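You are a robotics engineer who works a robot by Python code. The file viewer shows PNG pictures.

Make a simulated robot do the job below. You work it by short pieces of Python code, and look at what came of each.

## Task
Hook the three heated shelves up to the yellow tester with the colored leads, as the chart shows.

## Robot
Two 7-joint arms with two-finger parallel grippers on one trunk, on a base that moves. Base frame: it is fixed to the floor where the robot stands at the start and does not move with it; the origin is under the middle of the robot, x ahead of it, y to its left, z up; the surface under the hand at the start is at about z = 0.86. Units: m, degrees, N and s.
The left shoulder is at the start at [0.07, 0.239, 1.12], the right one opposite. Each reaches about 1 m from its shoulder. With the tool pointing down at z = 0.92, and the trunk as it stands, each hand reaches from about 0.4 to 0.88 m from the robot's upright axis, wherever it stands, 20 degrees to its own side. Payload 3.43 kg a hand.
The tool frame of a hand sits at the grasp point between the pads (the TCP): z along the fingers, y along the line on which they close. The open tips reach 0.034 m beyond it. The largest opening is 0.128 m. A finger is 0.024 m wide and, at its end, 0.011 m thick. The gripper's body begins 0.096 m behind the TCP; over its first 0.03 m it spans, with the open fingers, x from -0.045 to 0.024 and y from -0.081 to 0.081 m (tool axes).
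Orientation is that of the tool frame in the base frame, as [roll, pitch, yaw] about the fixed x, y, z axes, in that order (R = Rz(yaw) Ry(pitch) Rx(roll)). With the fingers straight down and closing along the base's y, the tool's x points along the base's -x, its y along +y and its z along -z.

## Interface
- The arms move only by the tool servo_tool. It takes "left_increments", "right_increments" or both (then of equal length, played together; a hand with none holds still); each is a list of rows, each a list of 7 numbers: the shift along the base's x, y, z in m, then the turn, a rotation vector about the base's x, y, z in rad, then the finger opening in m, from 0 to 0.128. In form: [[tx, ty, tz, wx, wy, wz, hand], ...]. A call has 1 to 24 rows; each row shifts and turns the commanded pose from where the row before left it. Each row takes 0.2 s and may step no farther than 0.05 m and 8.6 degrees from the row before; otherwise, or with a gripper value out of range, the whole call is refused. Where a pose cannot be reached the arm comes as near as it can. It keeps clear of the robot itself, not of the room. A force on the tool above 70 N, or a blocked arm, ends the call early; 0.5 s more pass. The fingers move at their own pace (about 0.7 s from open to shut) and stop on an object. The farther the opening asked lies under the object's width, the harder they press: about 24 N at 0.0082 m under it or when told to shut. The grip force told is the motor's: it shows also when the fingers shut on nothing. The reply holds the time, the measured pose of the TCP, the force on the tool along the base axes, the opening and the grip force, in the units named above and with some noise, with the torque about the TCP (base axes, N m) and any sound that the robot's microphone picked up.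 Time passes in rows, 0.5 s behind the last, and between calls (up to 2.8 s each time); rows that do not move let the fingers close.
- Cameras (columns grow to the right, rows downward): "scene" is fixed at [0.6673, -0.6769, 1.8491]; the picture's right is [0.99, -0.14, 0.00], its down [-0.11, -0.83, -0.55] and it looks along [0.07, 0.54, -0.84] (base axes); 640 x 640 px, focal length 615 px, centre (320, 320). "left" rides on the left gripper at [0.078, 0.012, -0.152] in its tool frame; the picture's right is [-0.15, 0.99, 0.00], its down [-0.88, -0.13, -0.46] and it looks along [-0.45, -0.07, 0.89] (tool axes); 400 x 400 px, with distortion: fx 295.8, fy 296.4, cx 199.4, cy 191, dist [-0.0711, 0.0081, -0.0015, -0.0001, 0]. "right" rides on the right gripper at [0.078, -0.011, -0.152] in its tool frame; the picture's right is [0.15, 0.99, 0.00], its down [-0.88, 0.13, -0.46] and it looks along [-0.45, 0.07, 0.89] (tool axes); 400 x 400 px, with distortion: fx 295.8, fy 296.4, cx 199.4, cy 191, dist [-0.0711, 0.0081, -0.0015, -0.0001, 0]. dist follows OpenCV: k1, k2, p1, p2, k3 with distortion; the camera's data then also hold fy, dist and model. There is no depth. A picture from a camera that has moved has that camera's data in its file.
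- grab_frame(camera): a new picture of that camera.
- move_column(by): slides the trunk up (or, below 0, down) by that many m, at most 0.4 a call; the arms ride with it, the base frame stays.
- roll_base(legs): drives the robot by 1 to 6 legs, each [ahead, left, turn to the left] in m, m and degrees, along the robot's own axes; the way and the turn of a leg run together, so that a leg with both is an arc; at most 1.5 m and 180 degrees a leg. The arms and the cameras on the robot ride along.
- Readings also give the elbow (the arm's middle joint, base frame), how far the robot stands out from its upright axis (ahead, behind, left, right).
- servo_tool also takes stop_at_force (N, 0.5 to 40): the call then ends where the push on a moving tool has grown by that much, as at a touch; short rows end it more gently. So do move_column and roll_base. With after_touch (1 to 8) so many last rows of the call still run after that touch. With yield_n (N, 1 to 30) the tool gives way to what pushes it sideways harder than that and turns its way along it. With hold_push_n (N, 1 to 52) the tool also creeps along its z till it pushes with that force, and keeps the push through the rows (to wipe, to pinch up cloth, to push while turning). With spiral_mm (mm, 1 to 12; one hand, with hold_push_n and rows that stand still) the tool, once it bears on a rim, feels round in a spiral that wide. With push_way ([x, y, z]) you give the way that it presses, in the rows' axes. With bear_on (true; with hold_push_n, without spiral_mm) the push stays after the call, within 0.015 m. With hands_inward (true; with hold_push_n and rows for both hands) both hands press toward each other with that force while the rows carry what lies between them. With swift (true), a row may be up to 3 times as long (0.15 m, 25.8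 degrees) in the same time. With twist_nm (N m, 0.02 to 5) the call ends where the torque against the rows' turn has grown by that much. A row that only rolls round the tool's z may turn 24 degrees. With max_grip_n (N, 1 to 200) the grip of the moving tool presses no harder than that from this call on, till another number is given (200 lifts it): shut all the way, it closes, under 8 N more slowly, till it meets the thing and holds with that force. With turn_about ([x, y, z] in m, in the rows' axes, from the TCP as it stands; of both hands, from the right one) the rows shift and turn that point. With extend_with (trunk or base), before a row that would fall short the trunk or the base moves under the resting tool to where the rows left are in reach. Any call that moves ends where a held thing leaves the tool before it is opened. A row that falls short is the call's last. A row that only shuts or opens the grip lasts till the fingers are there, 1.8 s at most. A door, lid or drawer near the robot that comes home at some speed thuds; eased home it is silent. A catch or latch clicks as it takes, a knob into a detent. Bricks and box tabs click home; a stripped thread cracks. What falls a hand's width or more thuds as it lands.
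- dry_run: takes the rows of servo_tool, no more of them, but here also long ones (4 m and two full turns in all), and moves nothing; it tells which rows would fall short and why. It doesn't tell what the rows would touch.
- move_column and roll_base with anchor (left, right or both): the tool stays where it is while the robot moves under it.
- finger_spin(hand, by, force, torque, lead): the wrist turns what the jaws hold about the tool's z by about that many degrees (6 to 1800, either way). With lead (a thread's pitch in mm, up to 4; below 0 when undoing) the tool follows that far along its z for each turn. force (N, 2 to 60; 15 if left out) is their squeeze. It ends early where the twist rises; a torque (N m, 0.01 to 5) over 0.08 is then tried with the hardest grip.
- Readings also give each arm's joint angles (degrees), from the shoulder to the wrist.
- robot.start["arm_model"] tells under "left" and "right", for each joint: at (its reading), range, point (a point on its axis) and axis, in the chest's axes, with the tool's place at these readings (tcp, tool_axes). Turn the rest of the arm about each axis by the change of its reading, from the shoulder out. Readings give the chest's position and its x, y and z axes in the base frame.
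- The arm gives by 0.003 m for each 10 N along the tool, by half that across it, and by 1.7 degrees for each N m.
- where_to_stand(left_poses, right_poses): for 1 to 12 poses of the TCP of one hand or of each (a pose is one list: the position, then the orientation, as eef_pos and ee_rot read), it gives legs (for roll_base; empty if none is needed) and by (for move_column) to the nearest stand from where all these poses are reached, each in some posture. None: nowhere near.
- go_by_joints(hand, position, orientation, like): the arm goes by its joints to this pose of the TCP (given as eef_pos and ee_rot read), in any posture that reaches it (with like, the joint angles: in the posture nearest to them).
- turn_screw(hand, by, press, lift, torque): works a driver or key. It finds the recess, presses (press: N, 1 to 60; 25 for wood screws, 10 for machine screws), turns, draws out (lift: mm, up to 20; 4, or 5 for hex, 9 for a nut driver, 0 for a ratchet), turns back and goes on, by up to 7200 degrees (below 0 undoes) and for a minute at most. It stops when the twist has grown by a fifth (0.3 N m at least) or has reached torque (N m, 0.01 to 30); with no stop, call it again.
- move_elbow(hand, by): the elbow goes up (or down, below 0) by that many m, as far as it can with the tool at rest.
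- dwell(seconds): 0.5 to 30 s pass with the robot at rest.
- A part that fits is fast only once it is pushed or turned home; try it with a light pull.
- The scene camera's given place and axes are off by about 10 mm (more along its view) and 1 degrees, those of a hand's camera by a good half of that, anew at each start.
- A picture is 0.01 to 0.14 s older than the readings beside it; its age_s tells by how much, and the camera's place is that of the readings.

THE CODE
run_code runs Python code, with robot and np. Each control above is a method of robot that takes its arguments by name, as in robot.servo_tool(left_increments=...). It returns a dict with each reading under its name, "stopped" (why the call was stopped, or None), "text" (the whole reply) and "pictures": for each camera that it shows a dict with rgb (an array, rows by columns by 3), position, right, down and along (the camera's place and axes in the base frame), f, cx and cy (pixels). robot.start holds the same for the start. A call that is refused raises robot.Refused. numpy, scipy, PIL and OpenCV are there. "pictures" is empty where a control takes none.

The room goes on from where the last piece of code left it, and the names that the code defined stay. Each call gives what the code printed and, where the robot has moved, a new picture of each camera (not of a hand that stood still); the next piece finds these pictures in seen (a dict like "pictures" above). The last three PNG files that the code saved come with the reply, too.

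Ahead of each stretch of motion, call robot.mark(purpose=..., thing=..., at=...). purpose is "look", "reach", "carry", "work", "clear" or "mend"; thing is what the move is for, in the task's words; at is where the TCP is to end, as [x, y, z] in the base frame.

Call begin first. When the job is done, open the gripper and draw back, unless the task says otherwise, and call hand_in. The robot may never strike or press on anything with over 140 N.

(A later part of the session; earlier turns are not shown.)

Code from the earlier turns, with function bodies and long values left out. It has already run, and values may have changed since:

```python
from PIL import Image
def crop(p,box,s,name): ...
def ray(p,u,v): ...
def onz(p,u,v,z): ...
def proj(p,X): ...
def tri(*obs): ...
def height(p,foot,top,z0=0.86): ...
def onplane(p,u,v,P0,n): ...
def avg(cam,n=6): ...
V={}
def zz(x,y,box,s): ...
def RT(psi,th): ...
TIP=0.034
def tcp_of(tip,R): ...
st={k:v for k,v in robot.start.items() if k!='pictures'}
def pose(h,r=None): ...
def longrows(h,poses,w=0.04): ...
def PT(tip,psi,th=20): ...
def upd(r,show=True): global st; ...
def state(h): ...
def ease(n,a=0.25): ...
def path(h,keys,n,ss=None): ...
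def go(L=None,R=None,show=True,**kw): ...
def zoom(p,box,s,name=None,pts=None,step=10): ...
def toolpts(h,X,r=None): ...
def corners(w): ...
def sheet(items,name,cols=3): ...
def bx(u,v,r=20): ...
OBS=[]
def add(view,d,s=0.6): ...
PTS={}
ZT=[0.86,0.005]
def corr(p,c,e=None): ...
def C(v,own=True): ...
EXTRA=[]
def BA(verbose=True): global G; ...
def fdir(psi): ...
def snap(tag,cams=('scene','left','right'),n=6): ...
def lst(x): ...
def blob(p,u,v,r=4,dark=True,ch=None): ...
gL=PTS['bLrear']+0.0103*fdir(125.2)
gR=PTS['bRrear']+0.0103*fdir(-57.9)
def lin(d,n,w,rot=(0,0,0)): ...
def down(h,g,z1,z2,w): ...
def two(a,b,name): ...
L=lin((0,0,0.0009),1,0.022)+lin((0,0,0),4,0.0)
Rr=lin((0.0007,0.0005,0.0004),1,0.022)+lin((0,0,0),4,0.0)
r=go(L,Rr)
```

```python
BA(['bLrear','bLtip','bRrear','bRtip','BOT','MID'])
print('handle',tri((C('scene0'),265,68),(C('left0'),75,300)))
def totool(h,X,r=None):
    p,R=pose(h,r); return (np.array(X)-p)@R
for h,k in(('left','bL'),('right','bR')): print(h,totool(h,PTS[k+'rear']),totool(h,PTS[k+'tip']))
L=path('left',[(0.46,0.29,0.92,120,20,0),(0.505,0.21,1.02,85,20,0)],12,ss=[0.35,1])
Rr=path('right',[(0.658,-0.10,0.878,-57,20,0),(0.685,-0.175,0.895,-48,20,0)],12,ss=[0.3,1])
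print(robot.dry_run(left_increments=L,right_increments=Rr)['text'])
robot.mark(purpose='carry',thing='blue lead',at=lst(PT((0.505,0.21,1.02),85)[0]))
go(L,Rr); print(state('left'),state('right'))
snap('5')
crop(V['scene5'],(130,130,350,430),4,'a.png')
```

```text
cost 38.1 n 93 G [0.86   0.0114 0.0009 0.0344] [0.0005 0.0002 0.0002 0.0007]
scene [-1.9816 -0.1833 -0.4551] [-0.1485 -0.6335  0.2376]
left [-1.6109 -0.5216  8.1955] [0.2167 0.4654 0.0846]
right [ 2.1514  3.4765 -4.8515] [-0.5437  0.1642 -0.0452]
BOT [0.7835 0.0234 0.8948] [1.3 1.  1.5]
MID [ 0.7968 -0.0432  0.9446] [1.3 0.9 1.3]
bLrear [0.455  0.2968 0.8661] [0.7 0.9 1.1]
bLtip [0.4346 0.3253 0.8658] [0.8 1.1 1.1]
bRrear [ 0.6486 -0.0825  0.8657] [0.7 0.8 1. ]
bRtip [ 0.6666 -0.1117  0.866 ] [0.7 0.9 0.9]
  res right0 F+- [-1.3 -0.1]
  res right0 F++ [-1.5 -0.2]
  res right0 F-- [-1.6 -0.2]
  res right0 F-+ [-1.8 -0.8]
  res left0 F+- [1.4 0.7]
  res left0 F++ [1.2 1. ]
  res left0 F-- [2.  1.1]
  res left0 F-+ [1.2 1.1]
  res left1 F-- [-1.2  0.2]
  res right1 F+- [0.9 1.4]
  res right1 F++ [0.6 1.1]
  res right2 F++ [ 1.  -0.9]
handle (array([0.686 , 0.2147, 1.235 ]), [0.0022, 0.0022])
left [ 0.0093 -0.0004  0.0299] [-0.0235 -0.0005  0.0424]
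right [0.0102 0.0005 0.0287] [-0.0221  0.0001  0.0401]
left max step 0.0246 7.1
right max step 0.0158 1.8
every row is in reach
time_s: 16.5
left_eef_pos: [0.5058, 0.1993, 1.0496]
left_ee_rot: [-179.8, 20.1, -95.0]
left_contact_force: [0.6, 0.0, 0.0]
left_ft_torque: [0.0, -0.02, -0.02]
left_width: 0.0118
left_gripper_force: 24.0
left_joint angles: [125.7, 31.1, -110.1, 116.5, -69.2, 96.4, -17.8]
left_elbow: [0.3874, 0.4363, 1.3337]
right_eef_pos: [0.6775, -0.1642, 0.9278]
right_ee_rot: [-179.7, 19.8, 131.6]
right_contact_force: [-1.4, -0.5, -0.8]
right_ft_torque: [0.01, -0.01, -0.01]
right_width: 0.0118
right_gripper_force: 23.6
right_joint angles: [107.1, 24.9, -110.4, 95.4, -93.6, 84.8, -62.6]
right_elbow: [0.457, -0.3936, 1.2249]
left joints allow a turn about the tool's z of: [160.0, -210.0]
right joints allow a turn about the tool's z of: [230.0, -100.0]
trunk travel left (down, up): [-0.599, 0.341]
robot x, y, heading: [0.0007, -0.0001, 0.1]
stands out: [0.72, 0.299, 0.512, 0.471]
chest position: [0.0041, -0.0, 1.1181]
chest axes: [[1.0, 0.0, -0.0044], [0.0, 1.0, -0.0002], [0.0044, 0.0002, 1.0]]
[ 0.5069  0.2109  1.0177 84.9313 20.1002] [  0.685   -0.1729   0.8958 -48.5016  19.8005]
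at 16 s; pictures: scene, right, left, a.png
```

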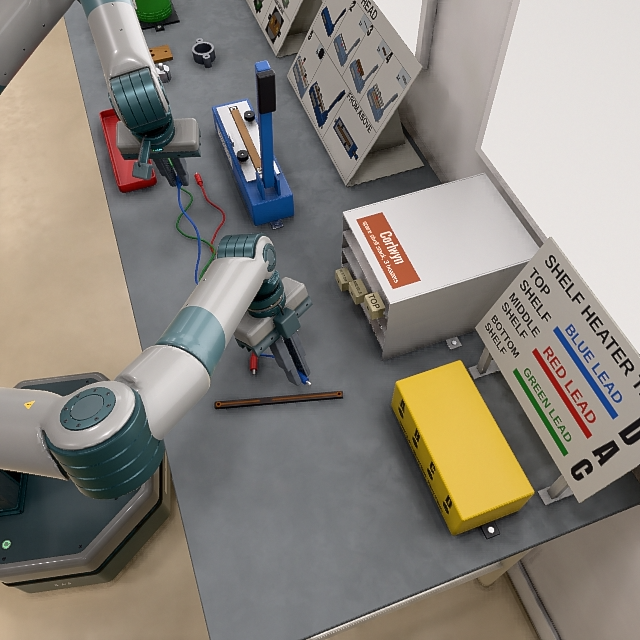

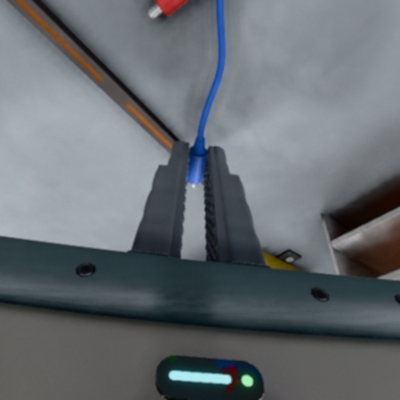

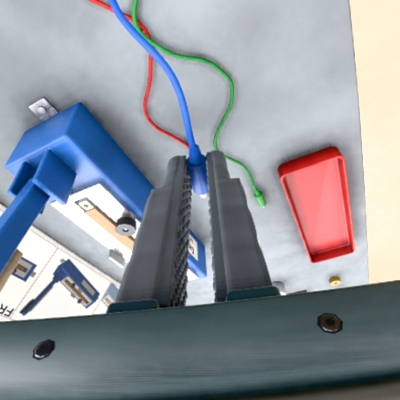

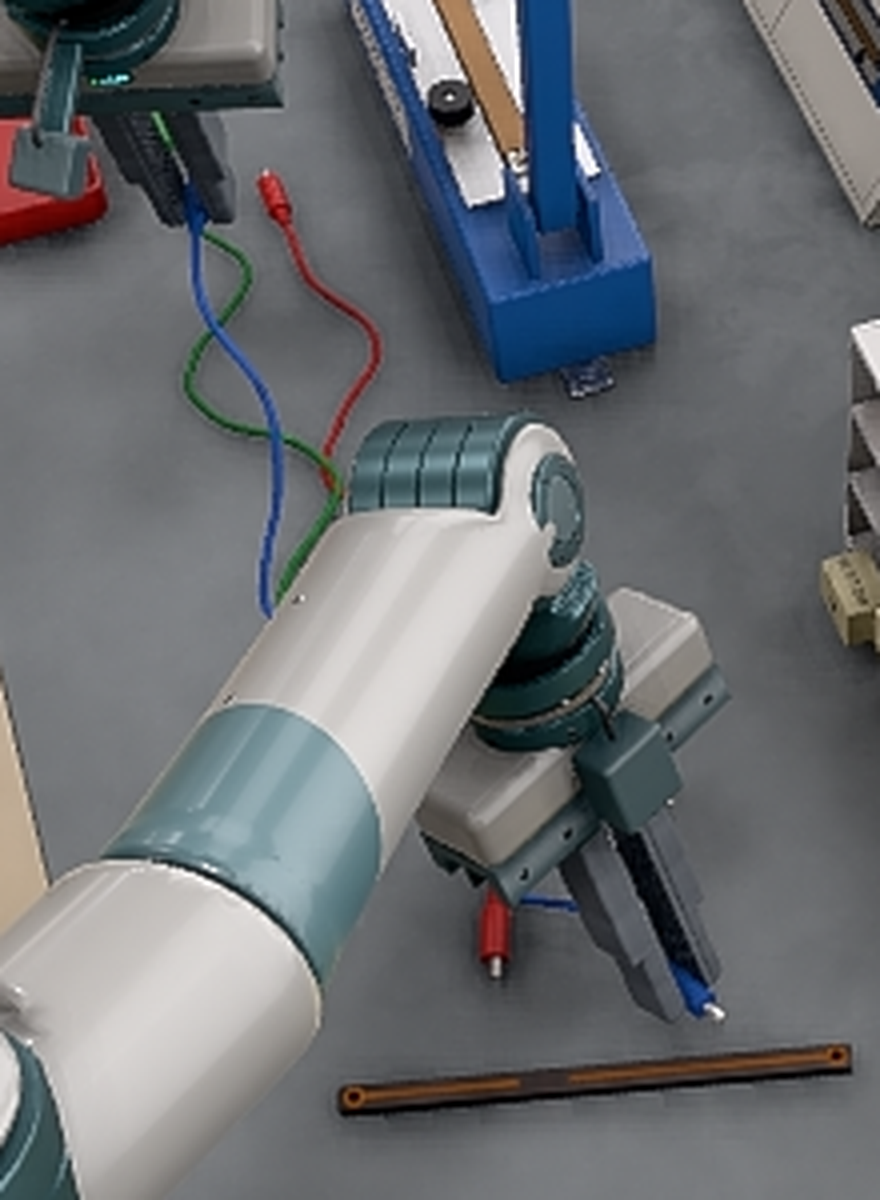

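```python
L=path('left',[(0.515,0.16,1.10,62,20,0)],12)
Rr=path('right',[(0.70,-0.215,1.06,-22,20,0)],12)
print(robot.dry_run(left_increments=L,right_increments=Rr)['text'])
robot.mark(purpose='carry',thing='blue lead',at=lst(PT((0.70,-0.215,1.06),-22)[0]))
go(L,Rr); print(state('left'),state('right'))
snap('6')
crop(V['scene6'],(130,130,350,430),4,'a.png')
```

```text
left max step 0.0107 2.5
right max step 0.019 2.9
every row is in reach
time_s: 19.3
left_eef_pos: [0.5087, 0.1479, 1.1345]
left_ee_rot: [179.8, 20.1, -118.0]
left_contact_force: [0.4, -1.0, -1.1]
left_ft_torque: [-0.01, 0.02, 0.01]
left_width: 0.0118
left_gripper_force: 24.2
left_joint angles: [129.9, 26.6, -101.5, 111.5, -66.9, 100.6, -38.9]
left_elbow: [0.3801, 0.4042, 1.3697]
right_eef_pos: [0.6882, -0.213, 1.0904]
right_ee_rot: [179.7, 19.8, 158.0]
right_contact_force: [0.7, 0.1, -0.2]
right_ft_torque: [0.01, 0.0, -0.01]
right_width: 0.0118
right_gripper_force: 23.7
right_joint angles: [118.6, 33.7, -103.4, 93.5, -86.1, 87.6, -100.5]
right_elbow: [0.4025, -0.4471, 1.2919]
left joints allow a turn about the tool's z of: [130.0, -230.0]
right joints allow a turn about the tool's z of: [270.0, -70.0]
trunk travel left (down, up): [-0.599, 0.341]
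robot x, y, heading: [0.0007, -0.0001, 0.1]
stands out: [0.716, 0.299, 0.473, 0.531]
chest position: [0.004, -0.001, 1.1194]
chest axes: [[1.0, 0.0, -0.0042], [0.0, 1.0, 0.0003], [0.0042, -0.0003, 1.0]]
[ 0.5141  0.1583  1.1026 62.0687 20.1002] [  0.6989  -0.2171   1.0584 -21.8984  19.8005]
at 20 s; pictures: scene, right, left, a.png
```

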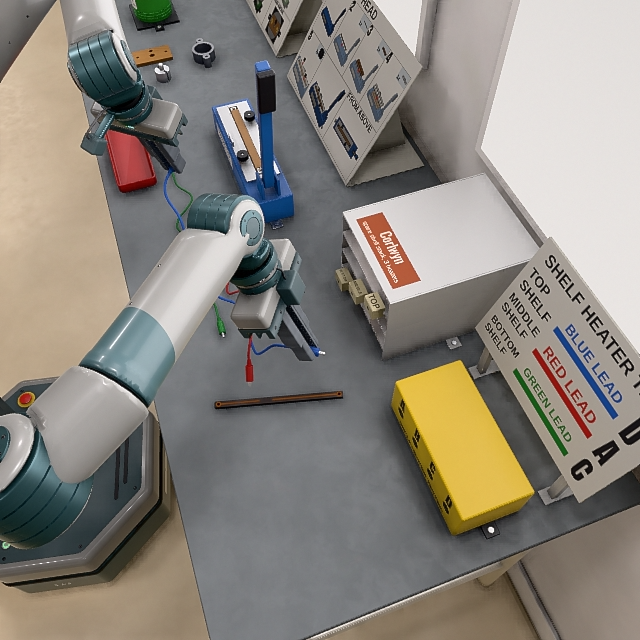

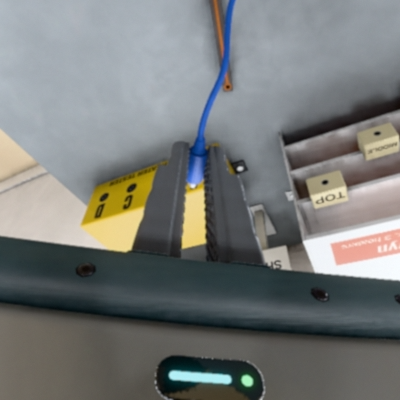

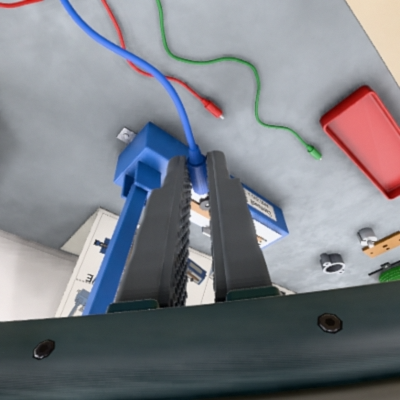

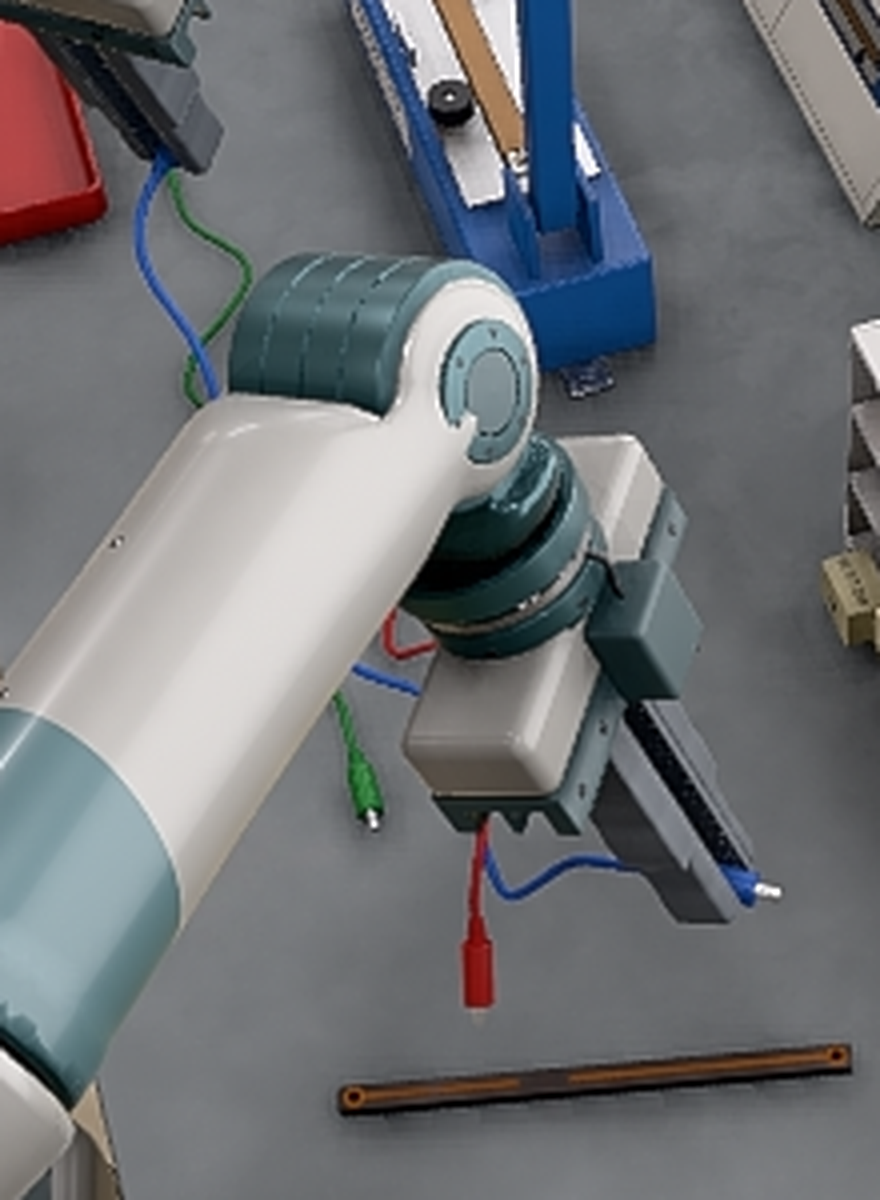

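```python
s0=C('scene0')
print('right edge',onz(s0,310,638,0.86),onz(s0,560,536,0.86),onz(s0,638,506,0.86))
print('front edge',onz(s0,210,638,0.86),onz(s0,100,175,0.86))
print('red L',onz(C('left6'),222,117,0.866),onz(C('left6'),205,101,0.866))
for z in(0.9,0.95,1.0): print('red R',onz(s0,249.5,373,z))
zoom(V['right6'],(75,155,185,235),9,'a.png',None,5)
zoom(V['right6'],(290,110,400,220),9,'b.png',proj(C('right6'),[PTS[k] for k in('MID','mTR','mTL','mBR')]),5)
sheet([(V['scene0'],bx(402,412,16),12),(V['scene0'],bx(416,441,16),12),(V['scene0'],bx(431,474,16),12),(V['scene0'],bx(447,508,16),12),(V['scene0'],bx(456,527,16),12),(V['scene0'],bx(454,343,16),12)],'c.png')
```

```text
right edge [ 0.6528 -0.5762  0.86  ] [ 1.056  -0.4878  0.86  ] [ 1.1946 -0.4599  0.86  ]
front edge [ 0.5101 -0.5568  0.86  ] [0.2952 0.423  0.86  ]
red L [0.541  0.2785 0.866 ] [0.5461 0.2412 0.866 ]
red R [ 0.5999 -0.156   0.9   ]
red R [ 0.6033 -0.1835  0.95  ]
red R [ 0.6068 -0.2109  1.    ]
at 20 s; pictures: a.png, b.png, c.png
```

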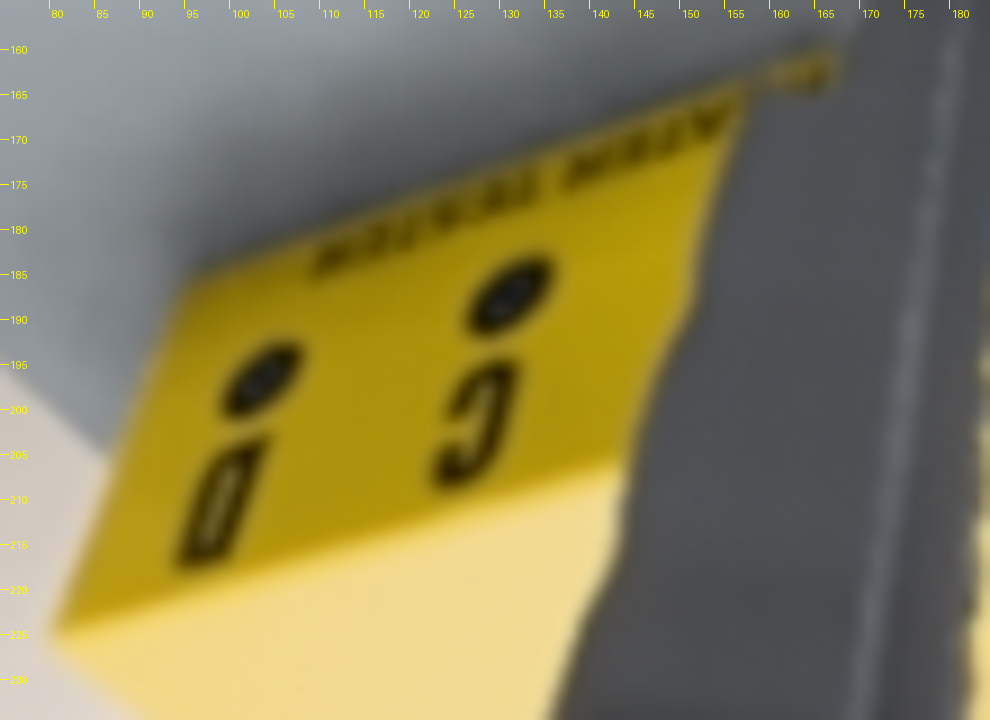

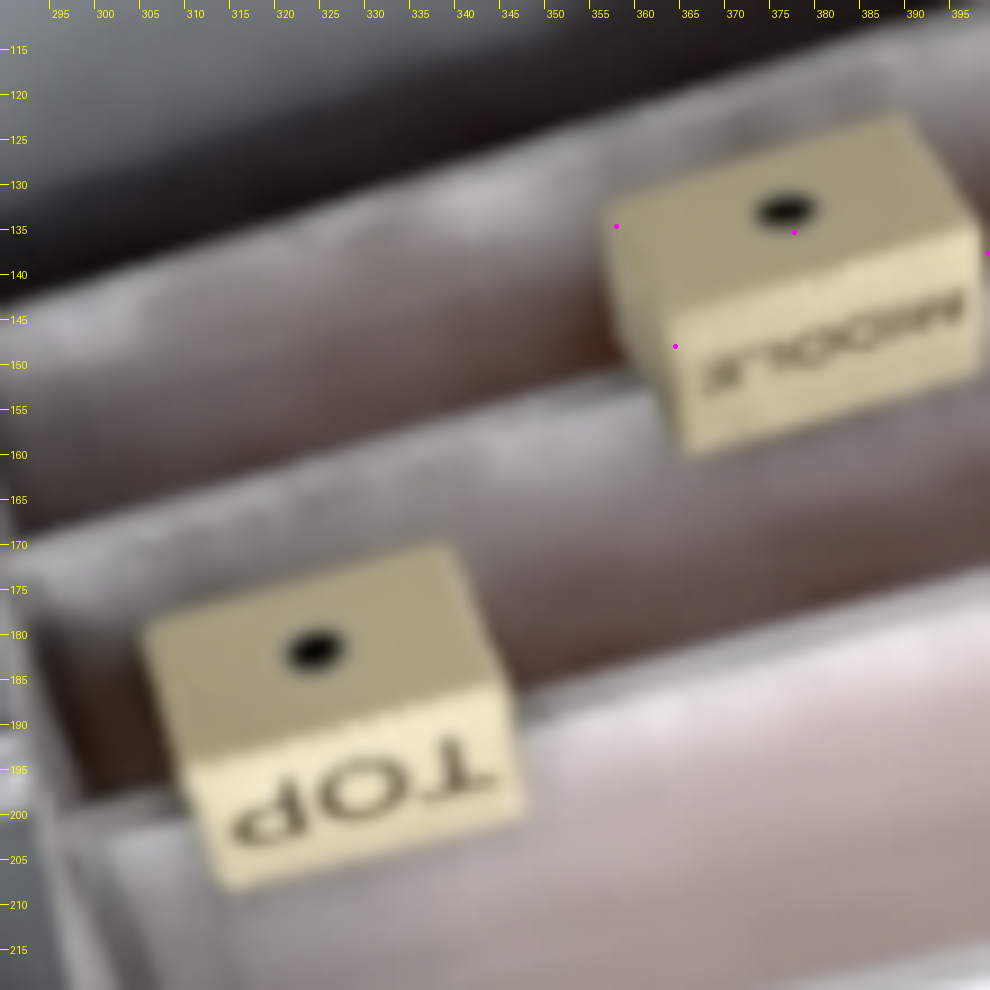

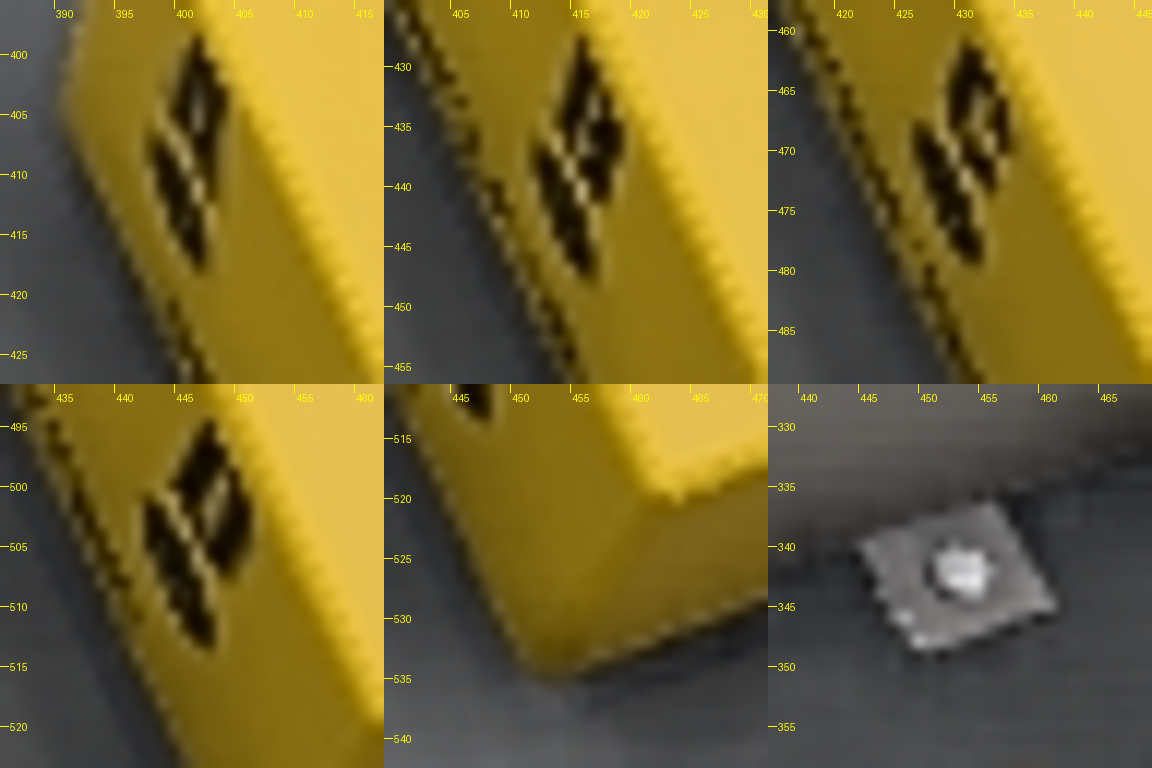

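```python
p=V['right6']; q=proj(C('right6'),[PTS['stripB']]); print(q,blob(p,*q[0],3))
add('right6',{'MID':blob(p,377,133,4)+(.3,),'TOP':blob(p,324.5,182,4)+(.3,),'mTR':(363.8,144.8),'mTL':(398.5,134.3),'mBR':(356.8,132.5),'C':blob(p,131.2,187.4,7)+(.3,),'D':blob(p,103.6,196.8,6)+(.3,),'stripB':blob(p,*q[0],3)+(.4,),'tTR':(310.2,194.7),'tTL':(345.8,185.4),'tBR':(305.2,179.3)})
add('scene0',{'TOP':(367.5,307.3,.4),'A':(400.3,412.3,.4),'B':(414.4,442.2,.4),'C':(429.4,473.8,.4),'D':(445.3,507.3,.4),'tTR':(372,311),'tTL':(364.3,294.8),'tBR':(371.8,318.7)})
print([o for o in OBS if o[0]=='right6'])
def line_con(p,g):
    return np.r_[(p['A']-2*p['B']+p['C'])/0.0002,(p['B']-2*p['C']+p['D'])/0.0002,(p['A'][2]-p['D'][2])/0.0002,(p['BOT']-2*p['MID']+p['TOP'])/0.0005]
EXTRA[:]=[line_con]
PTS['A']=np.array([0.85,-0.26,0.89]);PTS['B']=np.array([0.86,-0.32,0.89])
BA(['A','B','C','D','TOP','MID','BOT'])
for a,b in(('A','D'),('BOT','TOP')):
    d=PTS[a]-PTS[b]; print(np.degrees(np.arctan2(-d[0],d[1])),d)
```

```text
[[228.1421  88.2708]] (np.float64(227.34), np.float64(86.52))
[('right6', 'MID', np.float64(376.87), np.float64(133.0), 0.3), ('right6', 'TOP', np.float64(324.56), np.float64(181.87), 0.3), ('right6', 'mTR', 363.8, 144.8, 0.6), ('right6', 'mTL', 398.5, 134.3, 0.6), ('right6', 'mBR', 356.8, 132.5, 0.6), ('right6', 'C', np.float64(131.14), np.float64(187.5), 0.3), ('right6', 'D', np.float64(103.66), np.float64(196.78), 0.3), ('right6', 'stripB', np.float64(227.34), np.float64(86.52), 0.4), ('right6', 'tTR', 310.2, 194.7, 0.6), ('right6', 'tTL', 345.8, 185.4, 0.6), ('right6', 'tBR', 305.2, 179.3, 0.6)]
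cost 44.5 n 117 G [0.86   0.0113 0.0008 0.0344] [0.0005 0.0002 0.0002 0.0007]
scene [-1.7688  7.5467  5.7533] [ 0.2105 -0.681   0.2382]
left [-1.532  -0.3892  8.823 ] [0.2688 0.449  0.0733]
right [ 1.8326  3.1202 -3.3981] [-0.6084  0.2149  0.1781]
A [ 0.8441 -0.2647  0.8977] [1.1 1.2 1.4]
B [ 0.856  -0.3194  0.8977] [1.1 1.2 1.4]
BOT [0.7821 0.0223 0.8959] [1.  0.8 1.3]
C [ 0.8679 -0.3742  0.8977] [1.2 1.3 1.4]
D [ 0.8798 -0.429   0.8977] [1.3 1.5 1.4]
MID [ 0.7963 -0.0441  0.9441] [0.9 0.7 1.1]
TOP [ 0.8106 -0.1107  0.9921] [1.2 0.7 1.3]
  res right0 F+- [-1.9  0.1]
  res right0 F-- [-2.1  0. ]
  res right0 F-+ [-1.3 -1.1]
  res left0 F+- [1.3 0.7]
  res left0 F++ [1.3 1. ]
  res left0 F-- [1.8 1. ]
  res left0 F-+ [1.3 1. ]
  res right1 F+- [0.9 1.5]
  res right2 F++ [ 1.  -1.1]
12.270026776302002 [-0.0357  0.1643  0.    ]
12.109648990619093 [-0.0285  0.133  -0.0962]
at 20 s; pictures: none, as the robot has not moved
```

```python
PSI=12.2; FW=fdir(PSI); LF=fdir(PSI+90); UP=np.array([0,0,1.])
robot.mark(purpose='carry',thing='blue lead',at=lst(PT((0.72,-0.11,1.04),15)[0]))
upd(robot.roll_base(legs=[[0.06,0,0]])); print(state('left'),state('right'))
if st['stopped'] is None:
    L=path('left',[(0.63,0.01,1.09,32,20,0),(0.72,-0.12,1.035,PSI,20,0)],16)
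    Rr=path('right',[(0.765,-0.33,1.06,-5,20,0),(0.79,-0.425,1.02,PSI-4,20,0)],16)
    t=robot.dry_run(left_increments=L,right_increments=Rr)['text']; print(t)
    if t=='every row is in reach':
        go(L,Rr); print(state('left'),state('right'))
snap('7')
crop(V['scene7'],(150,200,450,560),3,'a.png')
```

```text
time_s: 22.0
left_eef_pos: [0.5692, 0.1462, 1.1352]
left_ee_rot: [179.9, 20.2, -118.0]
left_contact_force: [0.5, 0.1, -1.0]
left_ft_torque: [-0.02, -0.01, 0.0]
left_width: 0.0118
left_gripper_force: 24.0
left_joint angles: [129.9, 26.6, -101.5, 111.6, -66.9, 100.6, -38.9]
left_elbow: [0.4398, 0.4036, 1.3711]
right_eef_pos: [0.7481, -0.2157, 1.0907]
right_ee_rot: [179.7, 20.1, 157.9]
right_contact_force: [-0.6, 0.2, 0.1]
right_ft_torque: [0.0, 0.02, -0.01]
right_width: 0.0118
right_gripper_force: 24.1
right_joint angles: [118.6, 33.8, -103.4, 93.8, -86.2, 87.6, -100.5]
right_elbow: [0.4579, -0.4522, 1.2921]
trunk travel left (down, up): [-0.6, 0.34]
robot x, y, heading: [0.0589, 0.0009, -0.1]
stands out: [0.715, 0.299, 0.473, 0.532]
chest position: [0.0659, -0.0006, 1.1199]
chest axes: [[1.0, -0.0017, -0.0034], [0.0017, 1.0, 0.0004], [0.0034, -0.0004, 1.0]]
[ 0.5747  0.1566  1.1033 62.0345 20.2001] [  0.759   -0.2199   1.0588 -21.9969  20.1005]
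left max step 0.028 5.2
right max step 0.0192 2.9
every row is in reach
time_s: 27.4
left_eef_pos: [0.7087, -0.1223, 1.0652]
left_ee_rot: [-180.0, 19.7, -167.8]
left_contact_force: [0.0, -0.6, 0.7]
left_ft_torque: [0.04, 0.05, 0.01]
left_width: 0.0118
left_gripper_force: 23.9
left_joint angles: [114.0, -2.9, -97.3, 76.2, -84.7, 87.8, -89.7]
left_elbow: [0.5205, 0.1845, 1.2889]
right_eef_pos: [0.7778, -0.4253, 1.053]
right_ee_rot: [-179.9, 19.8, -171.8]
right_contact_force: [0.3, -0.3, -0.6]
right_ft_torque: [-0.01, 0.01, -0.02]
right_width: 0.0118
right_gripper_force: 24.3
right_joint angles: [112.5, 54.1, -100.8, 83.8, -85.3, 80.3, -158.8]
right_elbow: [0.3861, -0.5686, 1.2185]
left joints allow a turn about the tool's z of: [80.0, -270.0]
right joints allow a turn about the tool's z of: [330.0, -10.0]
trunk travel left (down, up): [-0.6, 0.34]
robot x, y, heading: [0.0589, 0.0009, -0.1]
stands out: [0.742, 0.299, 0.3, 0.646]
chest position: [0.0659, -0.002, 1.1187]
chest axes: [[1.0, -0.0017, -0.0044], [0.0017, 1.0, 0.0021], [0.0044, -0.0021, 1.0]]
[ 0.7199 -0.1199  1.0332 12.2    19.7   ] [ 0.7892 -0.4237  1.021   8.1661 19.8001]
at 28 s; pictures: scene, right, left, a.png
```

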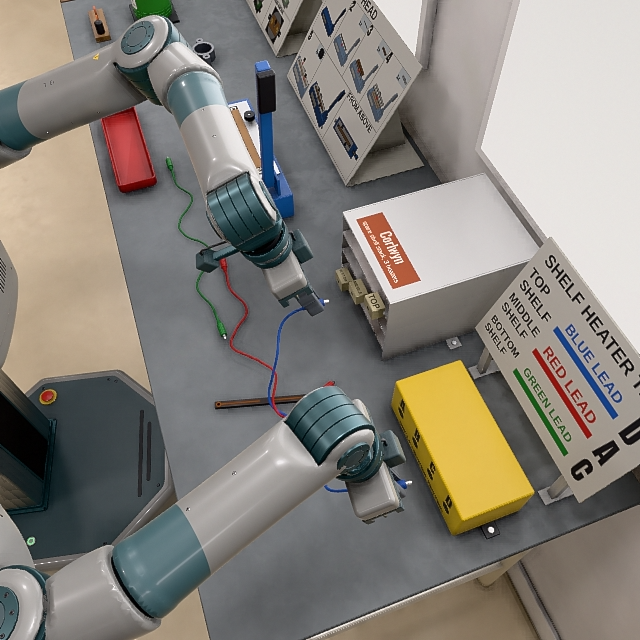

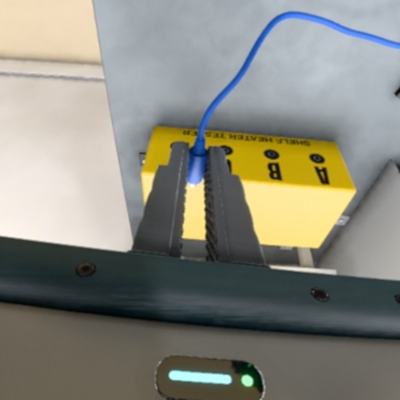

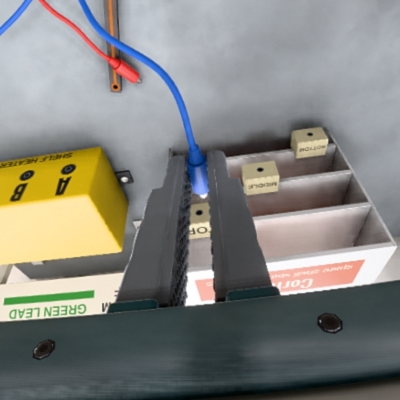

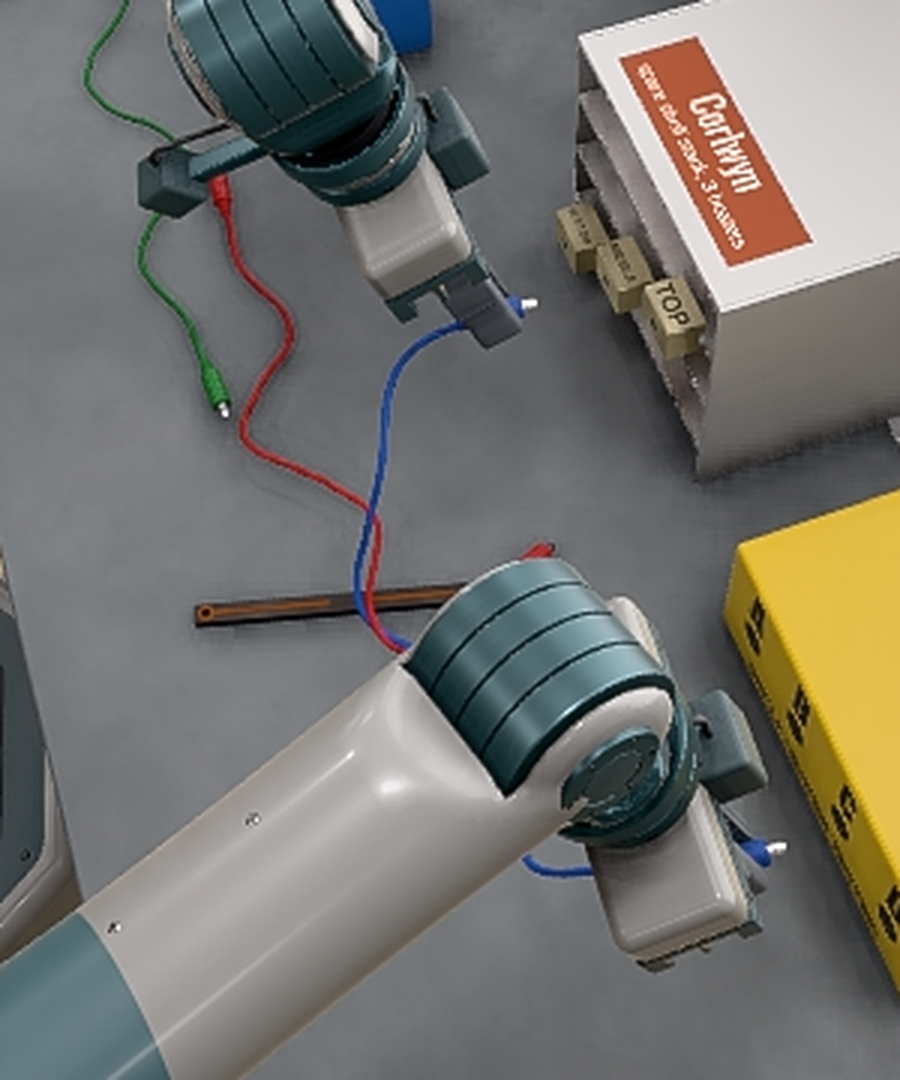

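```python
zoom(V['left7'],(0,0,160,110),7,'a.png',proj(C('left7'),[PTS['stripB']]),10)
zoom(V['left7'],(180,120,340,240),7,'b.png',proj(C('left7'),[PTS[k] for k in('MID','TOP','BOT')]),10)
zoom(V['right7'],(180,125,360,200),6,'c.png',proj(C('right7'),[PTS[k] for k in 'ABCD']),10)
print(tri((C('left7'),137,78),(C('scene7'),334,382)))
print(blob(V['scene7'],218,403.6,3),blob(V['scene0'],218,403.6,3))
```

```text
(array([ 0.7436, -0.1762,  0.8614]), [0.0027, 0.0027])
(np.float64(218.38), np.float64(406.49)) (np.float64(218.23), np.float64(406.49))
at 28 s; pictures: a.png, b.png, c.png
```

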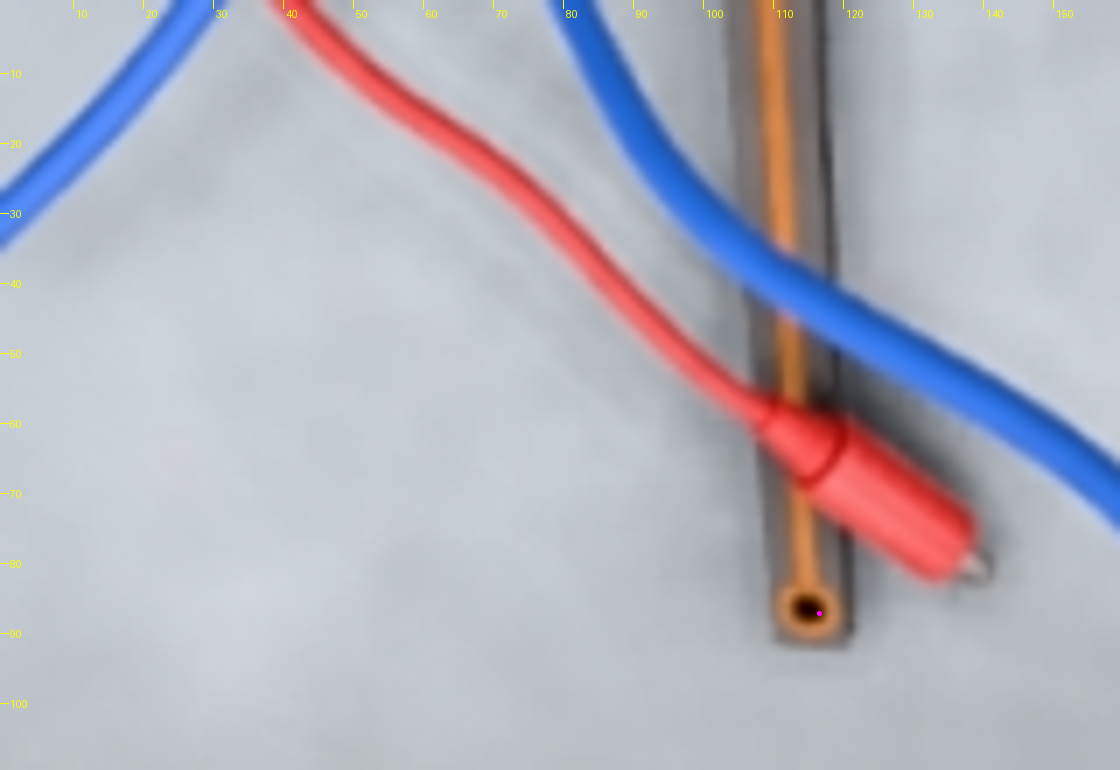

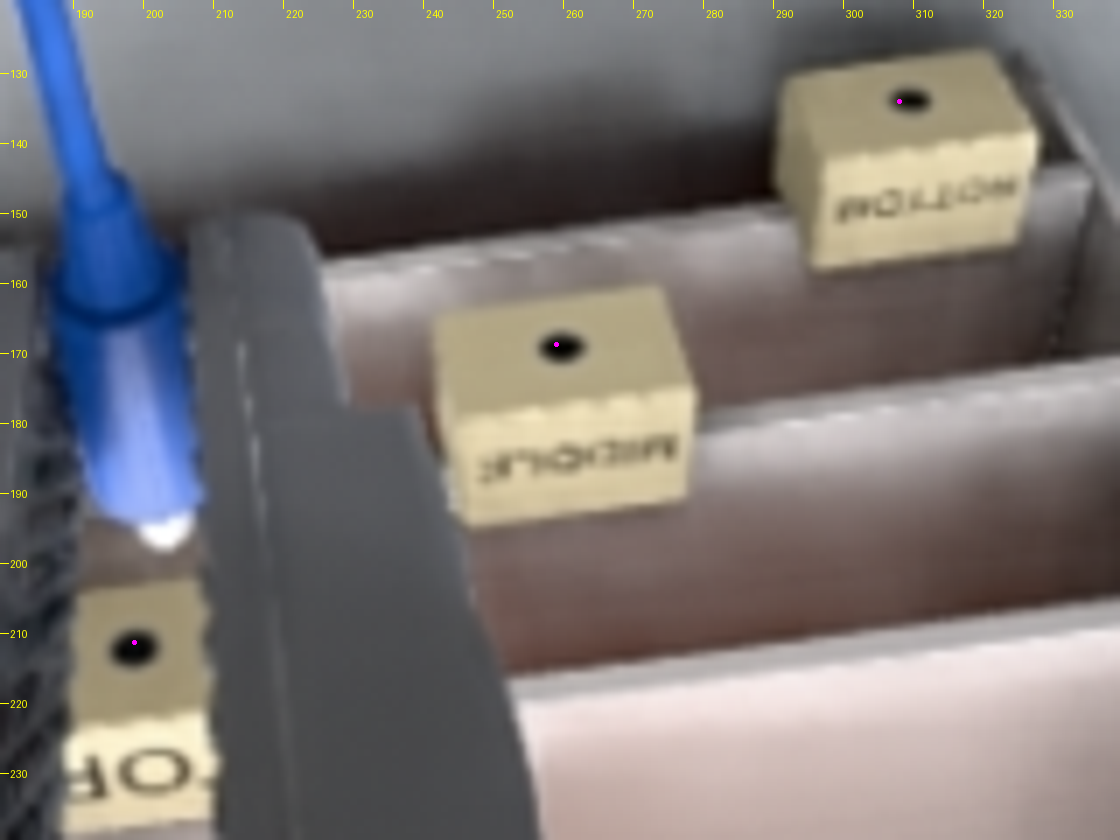

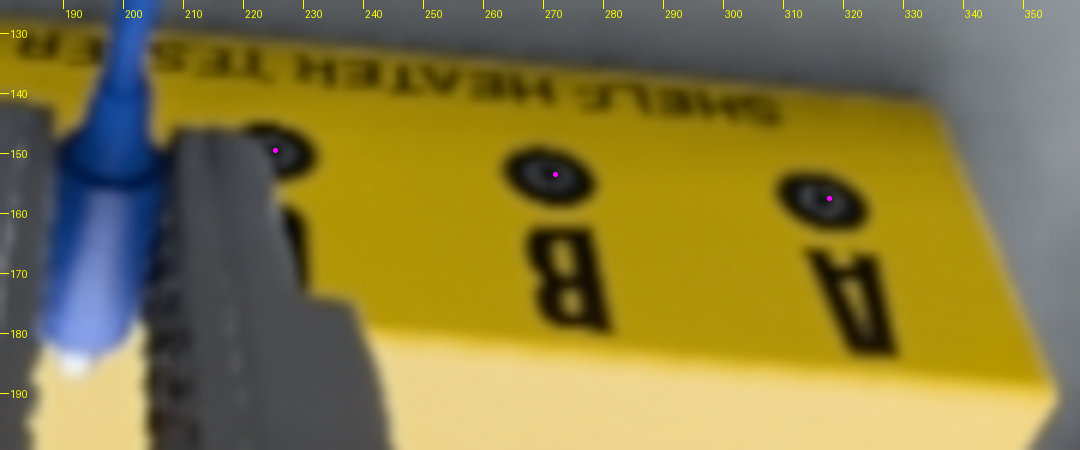

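```python
p=V['left7']
add('left7',{'TOP':blob(p,198.7,212,5)+(.3,),'MID':blob(p,259.7,169,5)+(.3,),'BOT':blob(p,309.5,134,4)+(.3,),'mTR':(244.2,179),'mTL':(278.8,174.7),'mBR':(241.3,164.3),'bTR':(297,142),'bBR':(291.5,130.3),'stripB':blob(p,114.8,86.5,3)+(.5,)})
def ring(p,u,v,r=10):
    g=p['rgb'][...,0].astype(float); u0,v0=int(round(u)),int(round(v)); a=g[v0-r:v0+r+1,u0-r:u0+r+1]
    hi=np.percentile(a,80); lo=np.percentile(a,5); m=(a<(hi+lo)/2).astype(np.uint8)
    from scipy import ndimage as ni
    m=ni.binary_fill_holes(m); lab,n=ni.label(m); m=lab==lab[r,r]; md=ni.binary_dilation(m); core=ni.binary_erosion(m)
    w=np.clip((hi-a)/(hi-lo),0,1)*md; w[core]=1; yy,xx=np.mgrid[-r:r+1,-r:r+1]
    return (round(u0+(w*xx).sum()/w.sum(),2),round(v0+(w*yy).sum()/w.sum(),2))
add('right7',{'A':ring(V['right7'],316.6,158)+(.3,),'B':ring(V['right7'],271,153.8)+(.3,)})
q=proj(C('left7'),[PTS['A'],PTS['B']]); print(q)
add('left7',{'A':ring(p,*q[0],9)+(.4,),'B':ring(p,*q[1],9)+(.4,)})
print([o for o in OBS if o[1] in 'AB'])
BA(['A','B','C','D','TOP','MID','BOT'])
def toolcam(h):
    v=C(h+'0',False); p,R=V[h+'0']['pose']; q=dict(v); q['position']=(v['position']-p)@R
    for k in('right','down','along'): q[k]=v[k]@R
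    return q
# plug in tool frame: axis 1.4 mm above the tips' middle at the grasp, tilt 20
def plug_in_tool(h,rear_uv,th=20,dz=0.0013):
    tc=toolcam(h); up=np.array([-np.sin(np.radians(th)),0,-np.cos(np.radians(th))]); fw=np.array([-np.cos(np.radians(th)),0,np.sin(np.radians(th))])
    rear=onplane(tc,*rear_uv,np.array([0,0,TIP])+dz*up,up); return rear,fw,up
for h,uv,tv in(('left',(196.3,159.5),(203.2,195.8)),('right',(198,151),(191.8,185.3))):
    rear,fw,up=plug_in_tool(h,uv); tip=onplane(toolcam(h),*tv,rear,up); print(h,rear,tip,np.linalg.norm(tip-rear),(rear-[0,0,TIP])@fw)
```

```text
[[ 68.9019 168.4068]
 [ 27.502  174.5877]]
[('scene0', 'A', 400.3, 412.3, 0.4), ('scene0', 'B', 414.4, 442.2, 0.4), ('right7', 'A', np.float64(316.6), np.float64(158.1), 0.3), ('right7', 'B', np.float64(271.04), np.float64(153.99), 0.3), ('left7', 'A', np.float64(68.02), np.float64(168.85), 0.4), ('left7', 'B', np.float64(26.53), np.float64(174.93), 0.4)]
cost 52.2 n 143 G [0.8599 0.0113 0.0007 0.0346] [0.0005 0.0002 0.0002 0.0007]
scene [-2.2756  5.3535  2.5068] [ 0.0908 -0.6413  0.2426]
left [-1.1057 -0.6718 10.7013] [0.2651 0.3125 0.1016]
right [ 1.8623  3.3155 -3.9958] [-0.5768  0.1933  0.1695]
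A [ 0.8448 -0.2654  0.8976] [0.7 0.7 1. ]
B [ 0.8566 -0.3202  0.8976] [0.7 0.7 1. ]
BOT [0.7819 0.0226 0.8964] [0.8 0.6 1.1]
C [ 0.8685 -0.3751  0.8976] [0.8 0.8 1. ]
D [ 0.8804 -0.43    0.8976] [0.9 1.  1. ]
MID [ 0.7966 -0.0441  0.9444] [0.7 0.5 1. ]
TOP [ 0.8112 -0.1108  0.9924] [0.9 0.5 1.1]
  res right0 F+- [-1.3  0.2]
  res right0 F++ [-1.4 -0.6]
  res right0 F-- [-1.5 -0.1]
  res right0 F-+ [-1.6 -1.4]
  res left0 F++ [2.2 0.9]
  res left0 F-- [1.3 1.3]
  res left0 F-+ [2.1 1. ]
  res left1 F-- [-1.2  0.3]
  res right1 F+- [1.2 1.5]
  res right2 F++ [ 0.9 -1.1]
left [ 0.0099 -0.0004  0.029 ] [-0.0217 -0.0005  0.0405] 0.03369952257879511 -0.011057449439509428
right [0.0078 0.0011 0.0298] [-0.024   0.0009  0.0413] 0.03383868458516872 -0.008809289246747015
at 28 s; pictures: none, as the robot has not moved
```

```python
PIN={'left':np.array([-0.0224,-0.0005,0.0408]),'right':np.array([-0.0240,0.0007,0.0413])}
def pin(h): p,R=pose(h); return p+R@PIN[h]
def key_pin(h,X,psi=PSI,th=20,w=0):
    R=RT(psi,th); t=np.array(X)-R@(PIN[h]-[0,0,TIP]); return (t[0],t[1],t[2],psi,th,w)
def rel(h,k): d=pin(h)-PTS[k]; return (np.array([d@FW,d@LF,d[2]])*1000).round(1)
L=path('left',[key_pin('left',PTS['TOP']-0.03*FW+0.008*UP),key_pin('left',PTS['TOP']-0.010*FW)],12,ss=[0.65,1])
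Rr=path('right',[key_pin('right',PTS['D']-0.03*FW+0.015*UP),key_pin('right',PTS['D']-0.010*FW)],12,ss=[0.75,1])
t=robot.dry_run(left_increments=L,right_increments=Rr)['text']; print(t)
if t=='every row is in reach':
    robot.mark(purpose='carry',thing='blue lead to the top shelf and socket D',at=lst(PT(key_pin('left',PTS['TOP']-0.01*FW)[:3],PSI)[0]))
    go(L,Rr); print(state('left'),state('right'),rel('left','TOP'),rel('right','D'))
snap('8')
def view(tag,tg,name='a.png',s=9):
    ims=[]
    for h,k in tg.items():
        c=C(h+tag); q=proj(c,[PTS[k],pin(h),pin(h)+FW*((PTS[k]-pin(h))@FW)]); print(h,'hole',q[0],'pin',q[1],'pin ahead',q[2])
        ims.append(zoom(V[h+tag],(170,155,230,235) if h=='left' else (162,145,222,225),s,None,q,5))
    (two(*ims,name) if len(ims)==2 else ims[0].save(name))
view('8',{'left':'TOP','right':'D'})
```

```text
left max step 0.0094 0.1
right max step 0.0203 0.8
every row is in reach
time_s: 30.5
left_eef_pos: [0.7679, -0.12, 1.0244]
left_ee_rot: [180.0, 20.1, -167.8]
left_contact_force: [0.4, 0.1, -0.4]
left_ft_torque: [0.03, 0.03, 0.01]
left_width: 0.0118
left_gripper_force: 24.0
left_joint angles: [108.8, -4.9, -100.1, 66.3, -88.3, 84.3, -97.1]
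left_elbow: [0.5319, 0.1692, 1.2531]
right_eef_pos: [0.8348, -0.4421, 0.9277]
right_ee_rot: [179.6, 20.1, -168.1]
right_contact_force: [-0.5, 0.5, 0.1]
right_ft_torque: [0.02, 0.0, -0.02]
right_width: 0.0118
right_gripper_force: 23.4
right_joint angles: [99.1, 50.3, -101.3, 72.4, -86.5, 67.6, -170.0]
right_elbow: [0.4253, -0.5494, 1.1625]
left joints allow a turn about the tool's z of: [70.0, -270.0]
right joints allow a turn about the tool's z of: [340.0, 0.0]
trunk travel left (down, up): [-0.6, 0.34]
robot x, y, heading: [0.0589, 0.0009, -0.1]
stands out: [0.8, 0.299, 0.302, 0.626]
chest position: [0.0659, -0.0025, 1.1218]
chest axes: [[1.0, -0.0018, -0.0048], [0.0018, 1.0, 0.0021], [0.0048, -0.0021, 1.0]]
[ 0.7793 -0.1175  0.9925 12.2    20.1   ] [ 0.8462 -0.4395  0.8958 12.0375 20.1008] [-9.2 -0.4  1.4] [-10.4  -1.4  -0.5]
left hole [202.6318 203.3271] pin [200.5941 196.4462] pin ahead [202.2375 204.865 ]
right hole [192.4017 196.6828] pin [192.2473 186.9634] pin ahead [190.6729 196.0163]
at 31 s; pictures: scene, right, left, a.png
```

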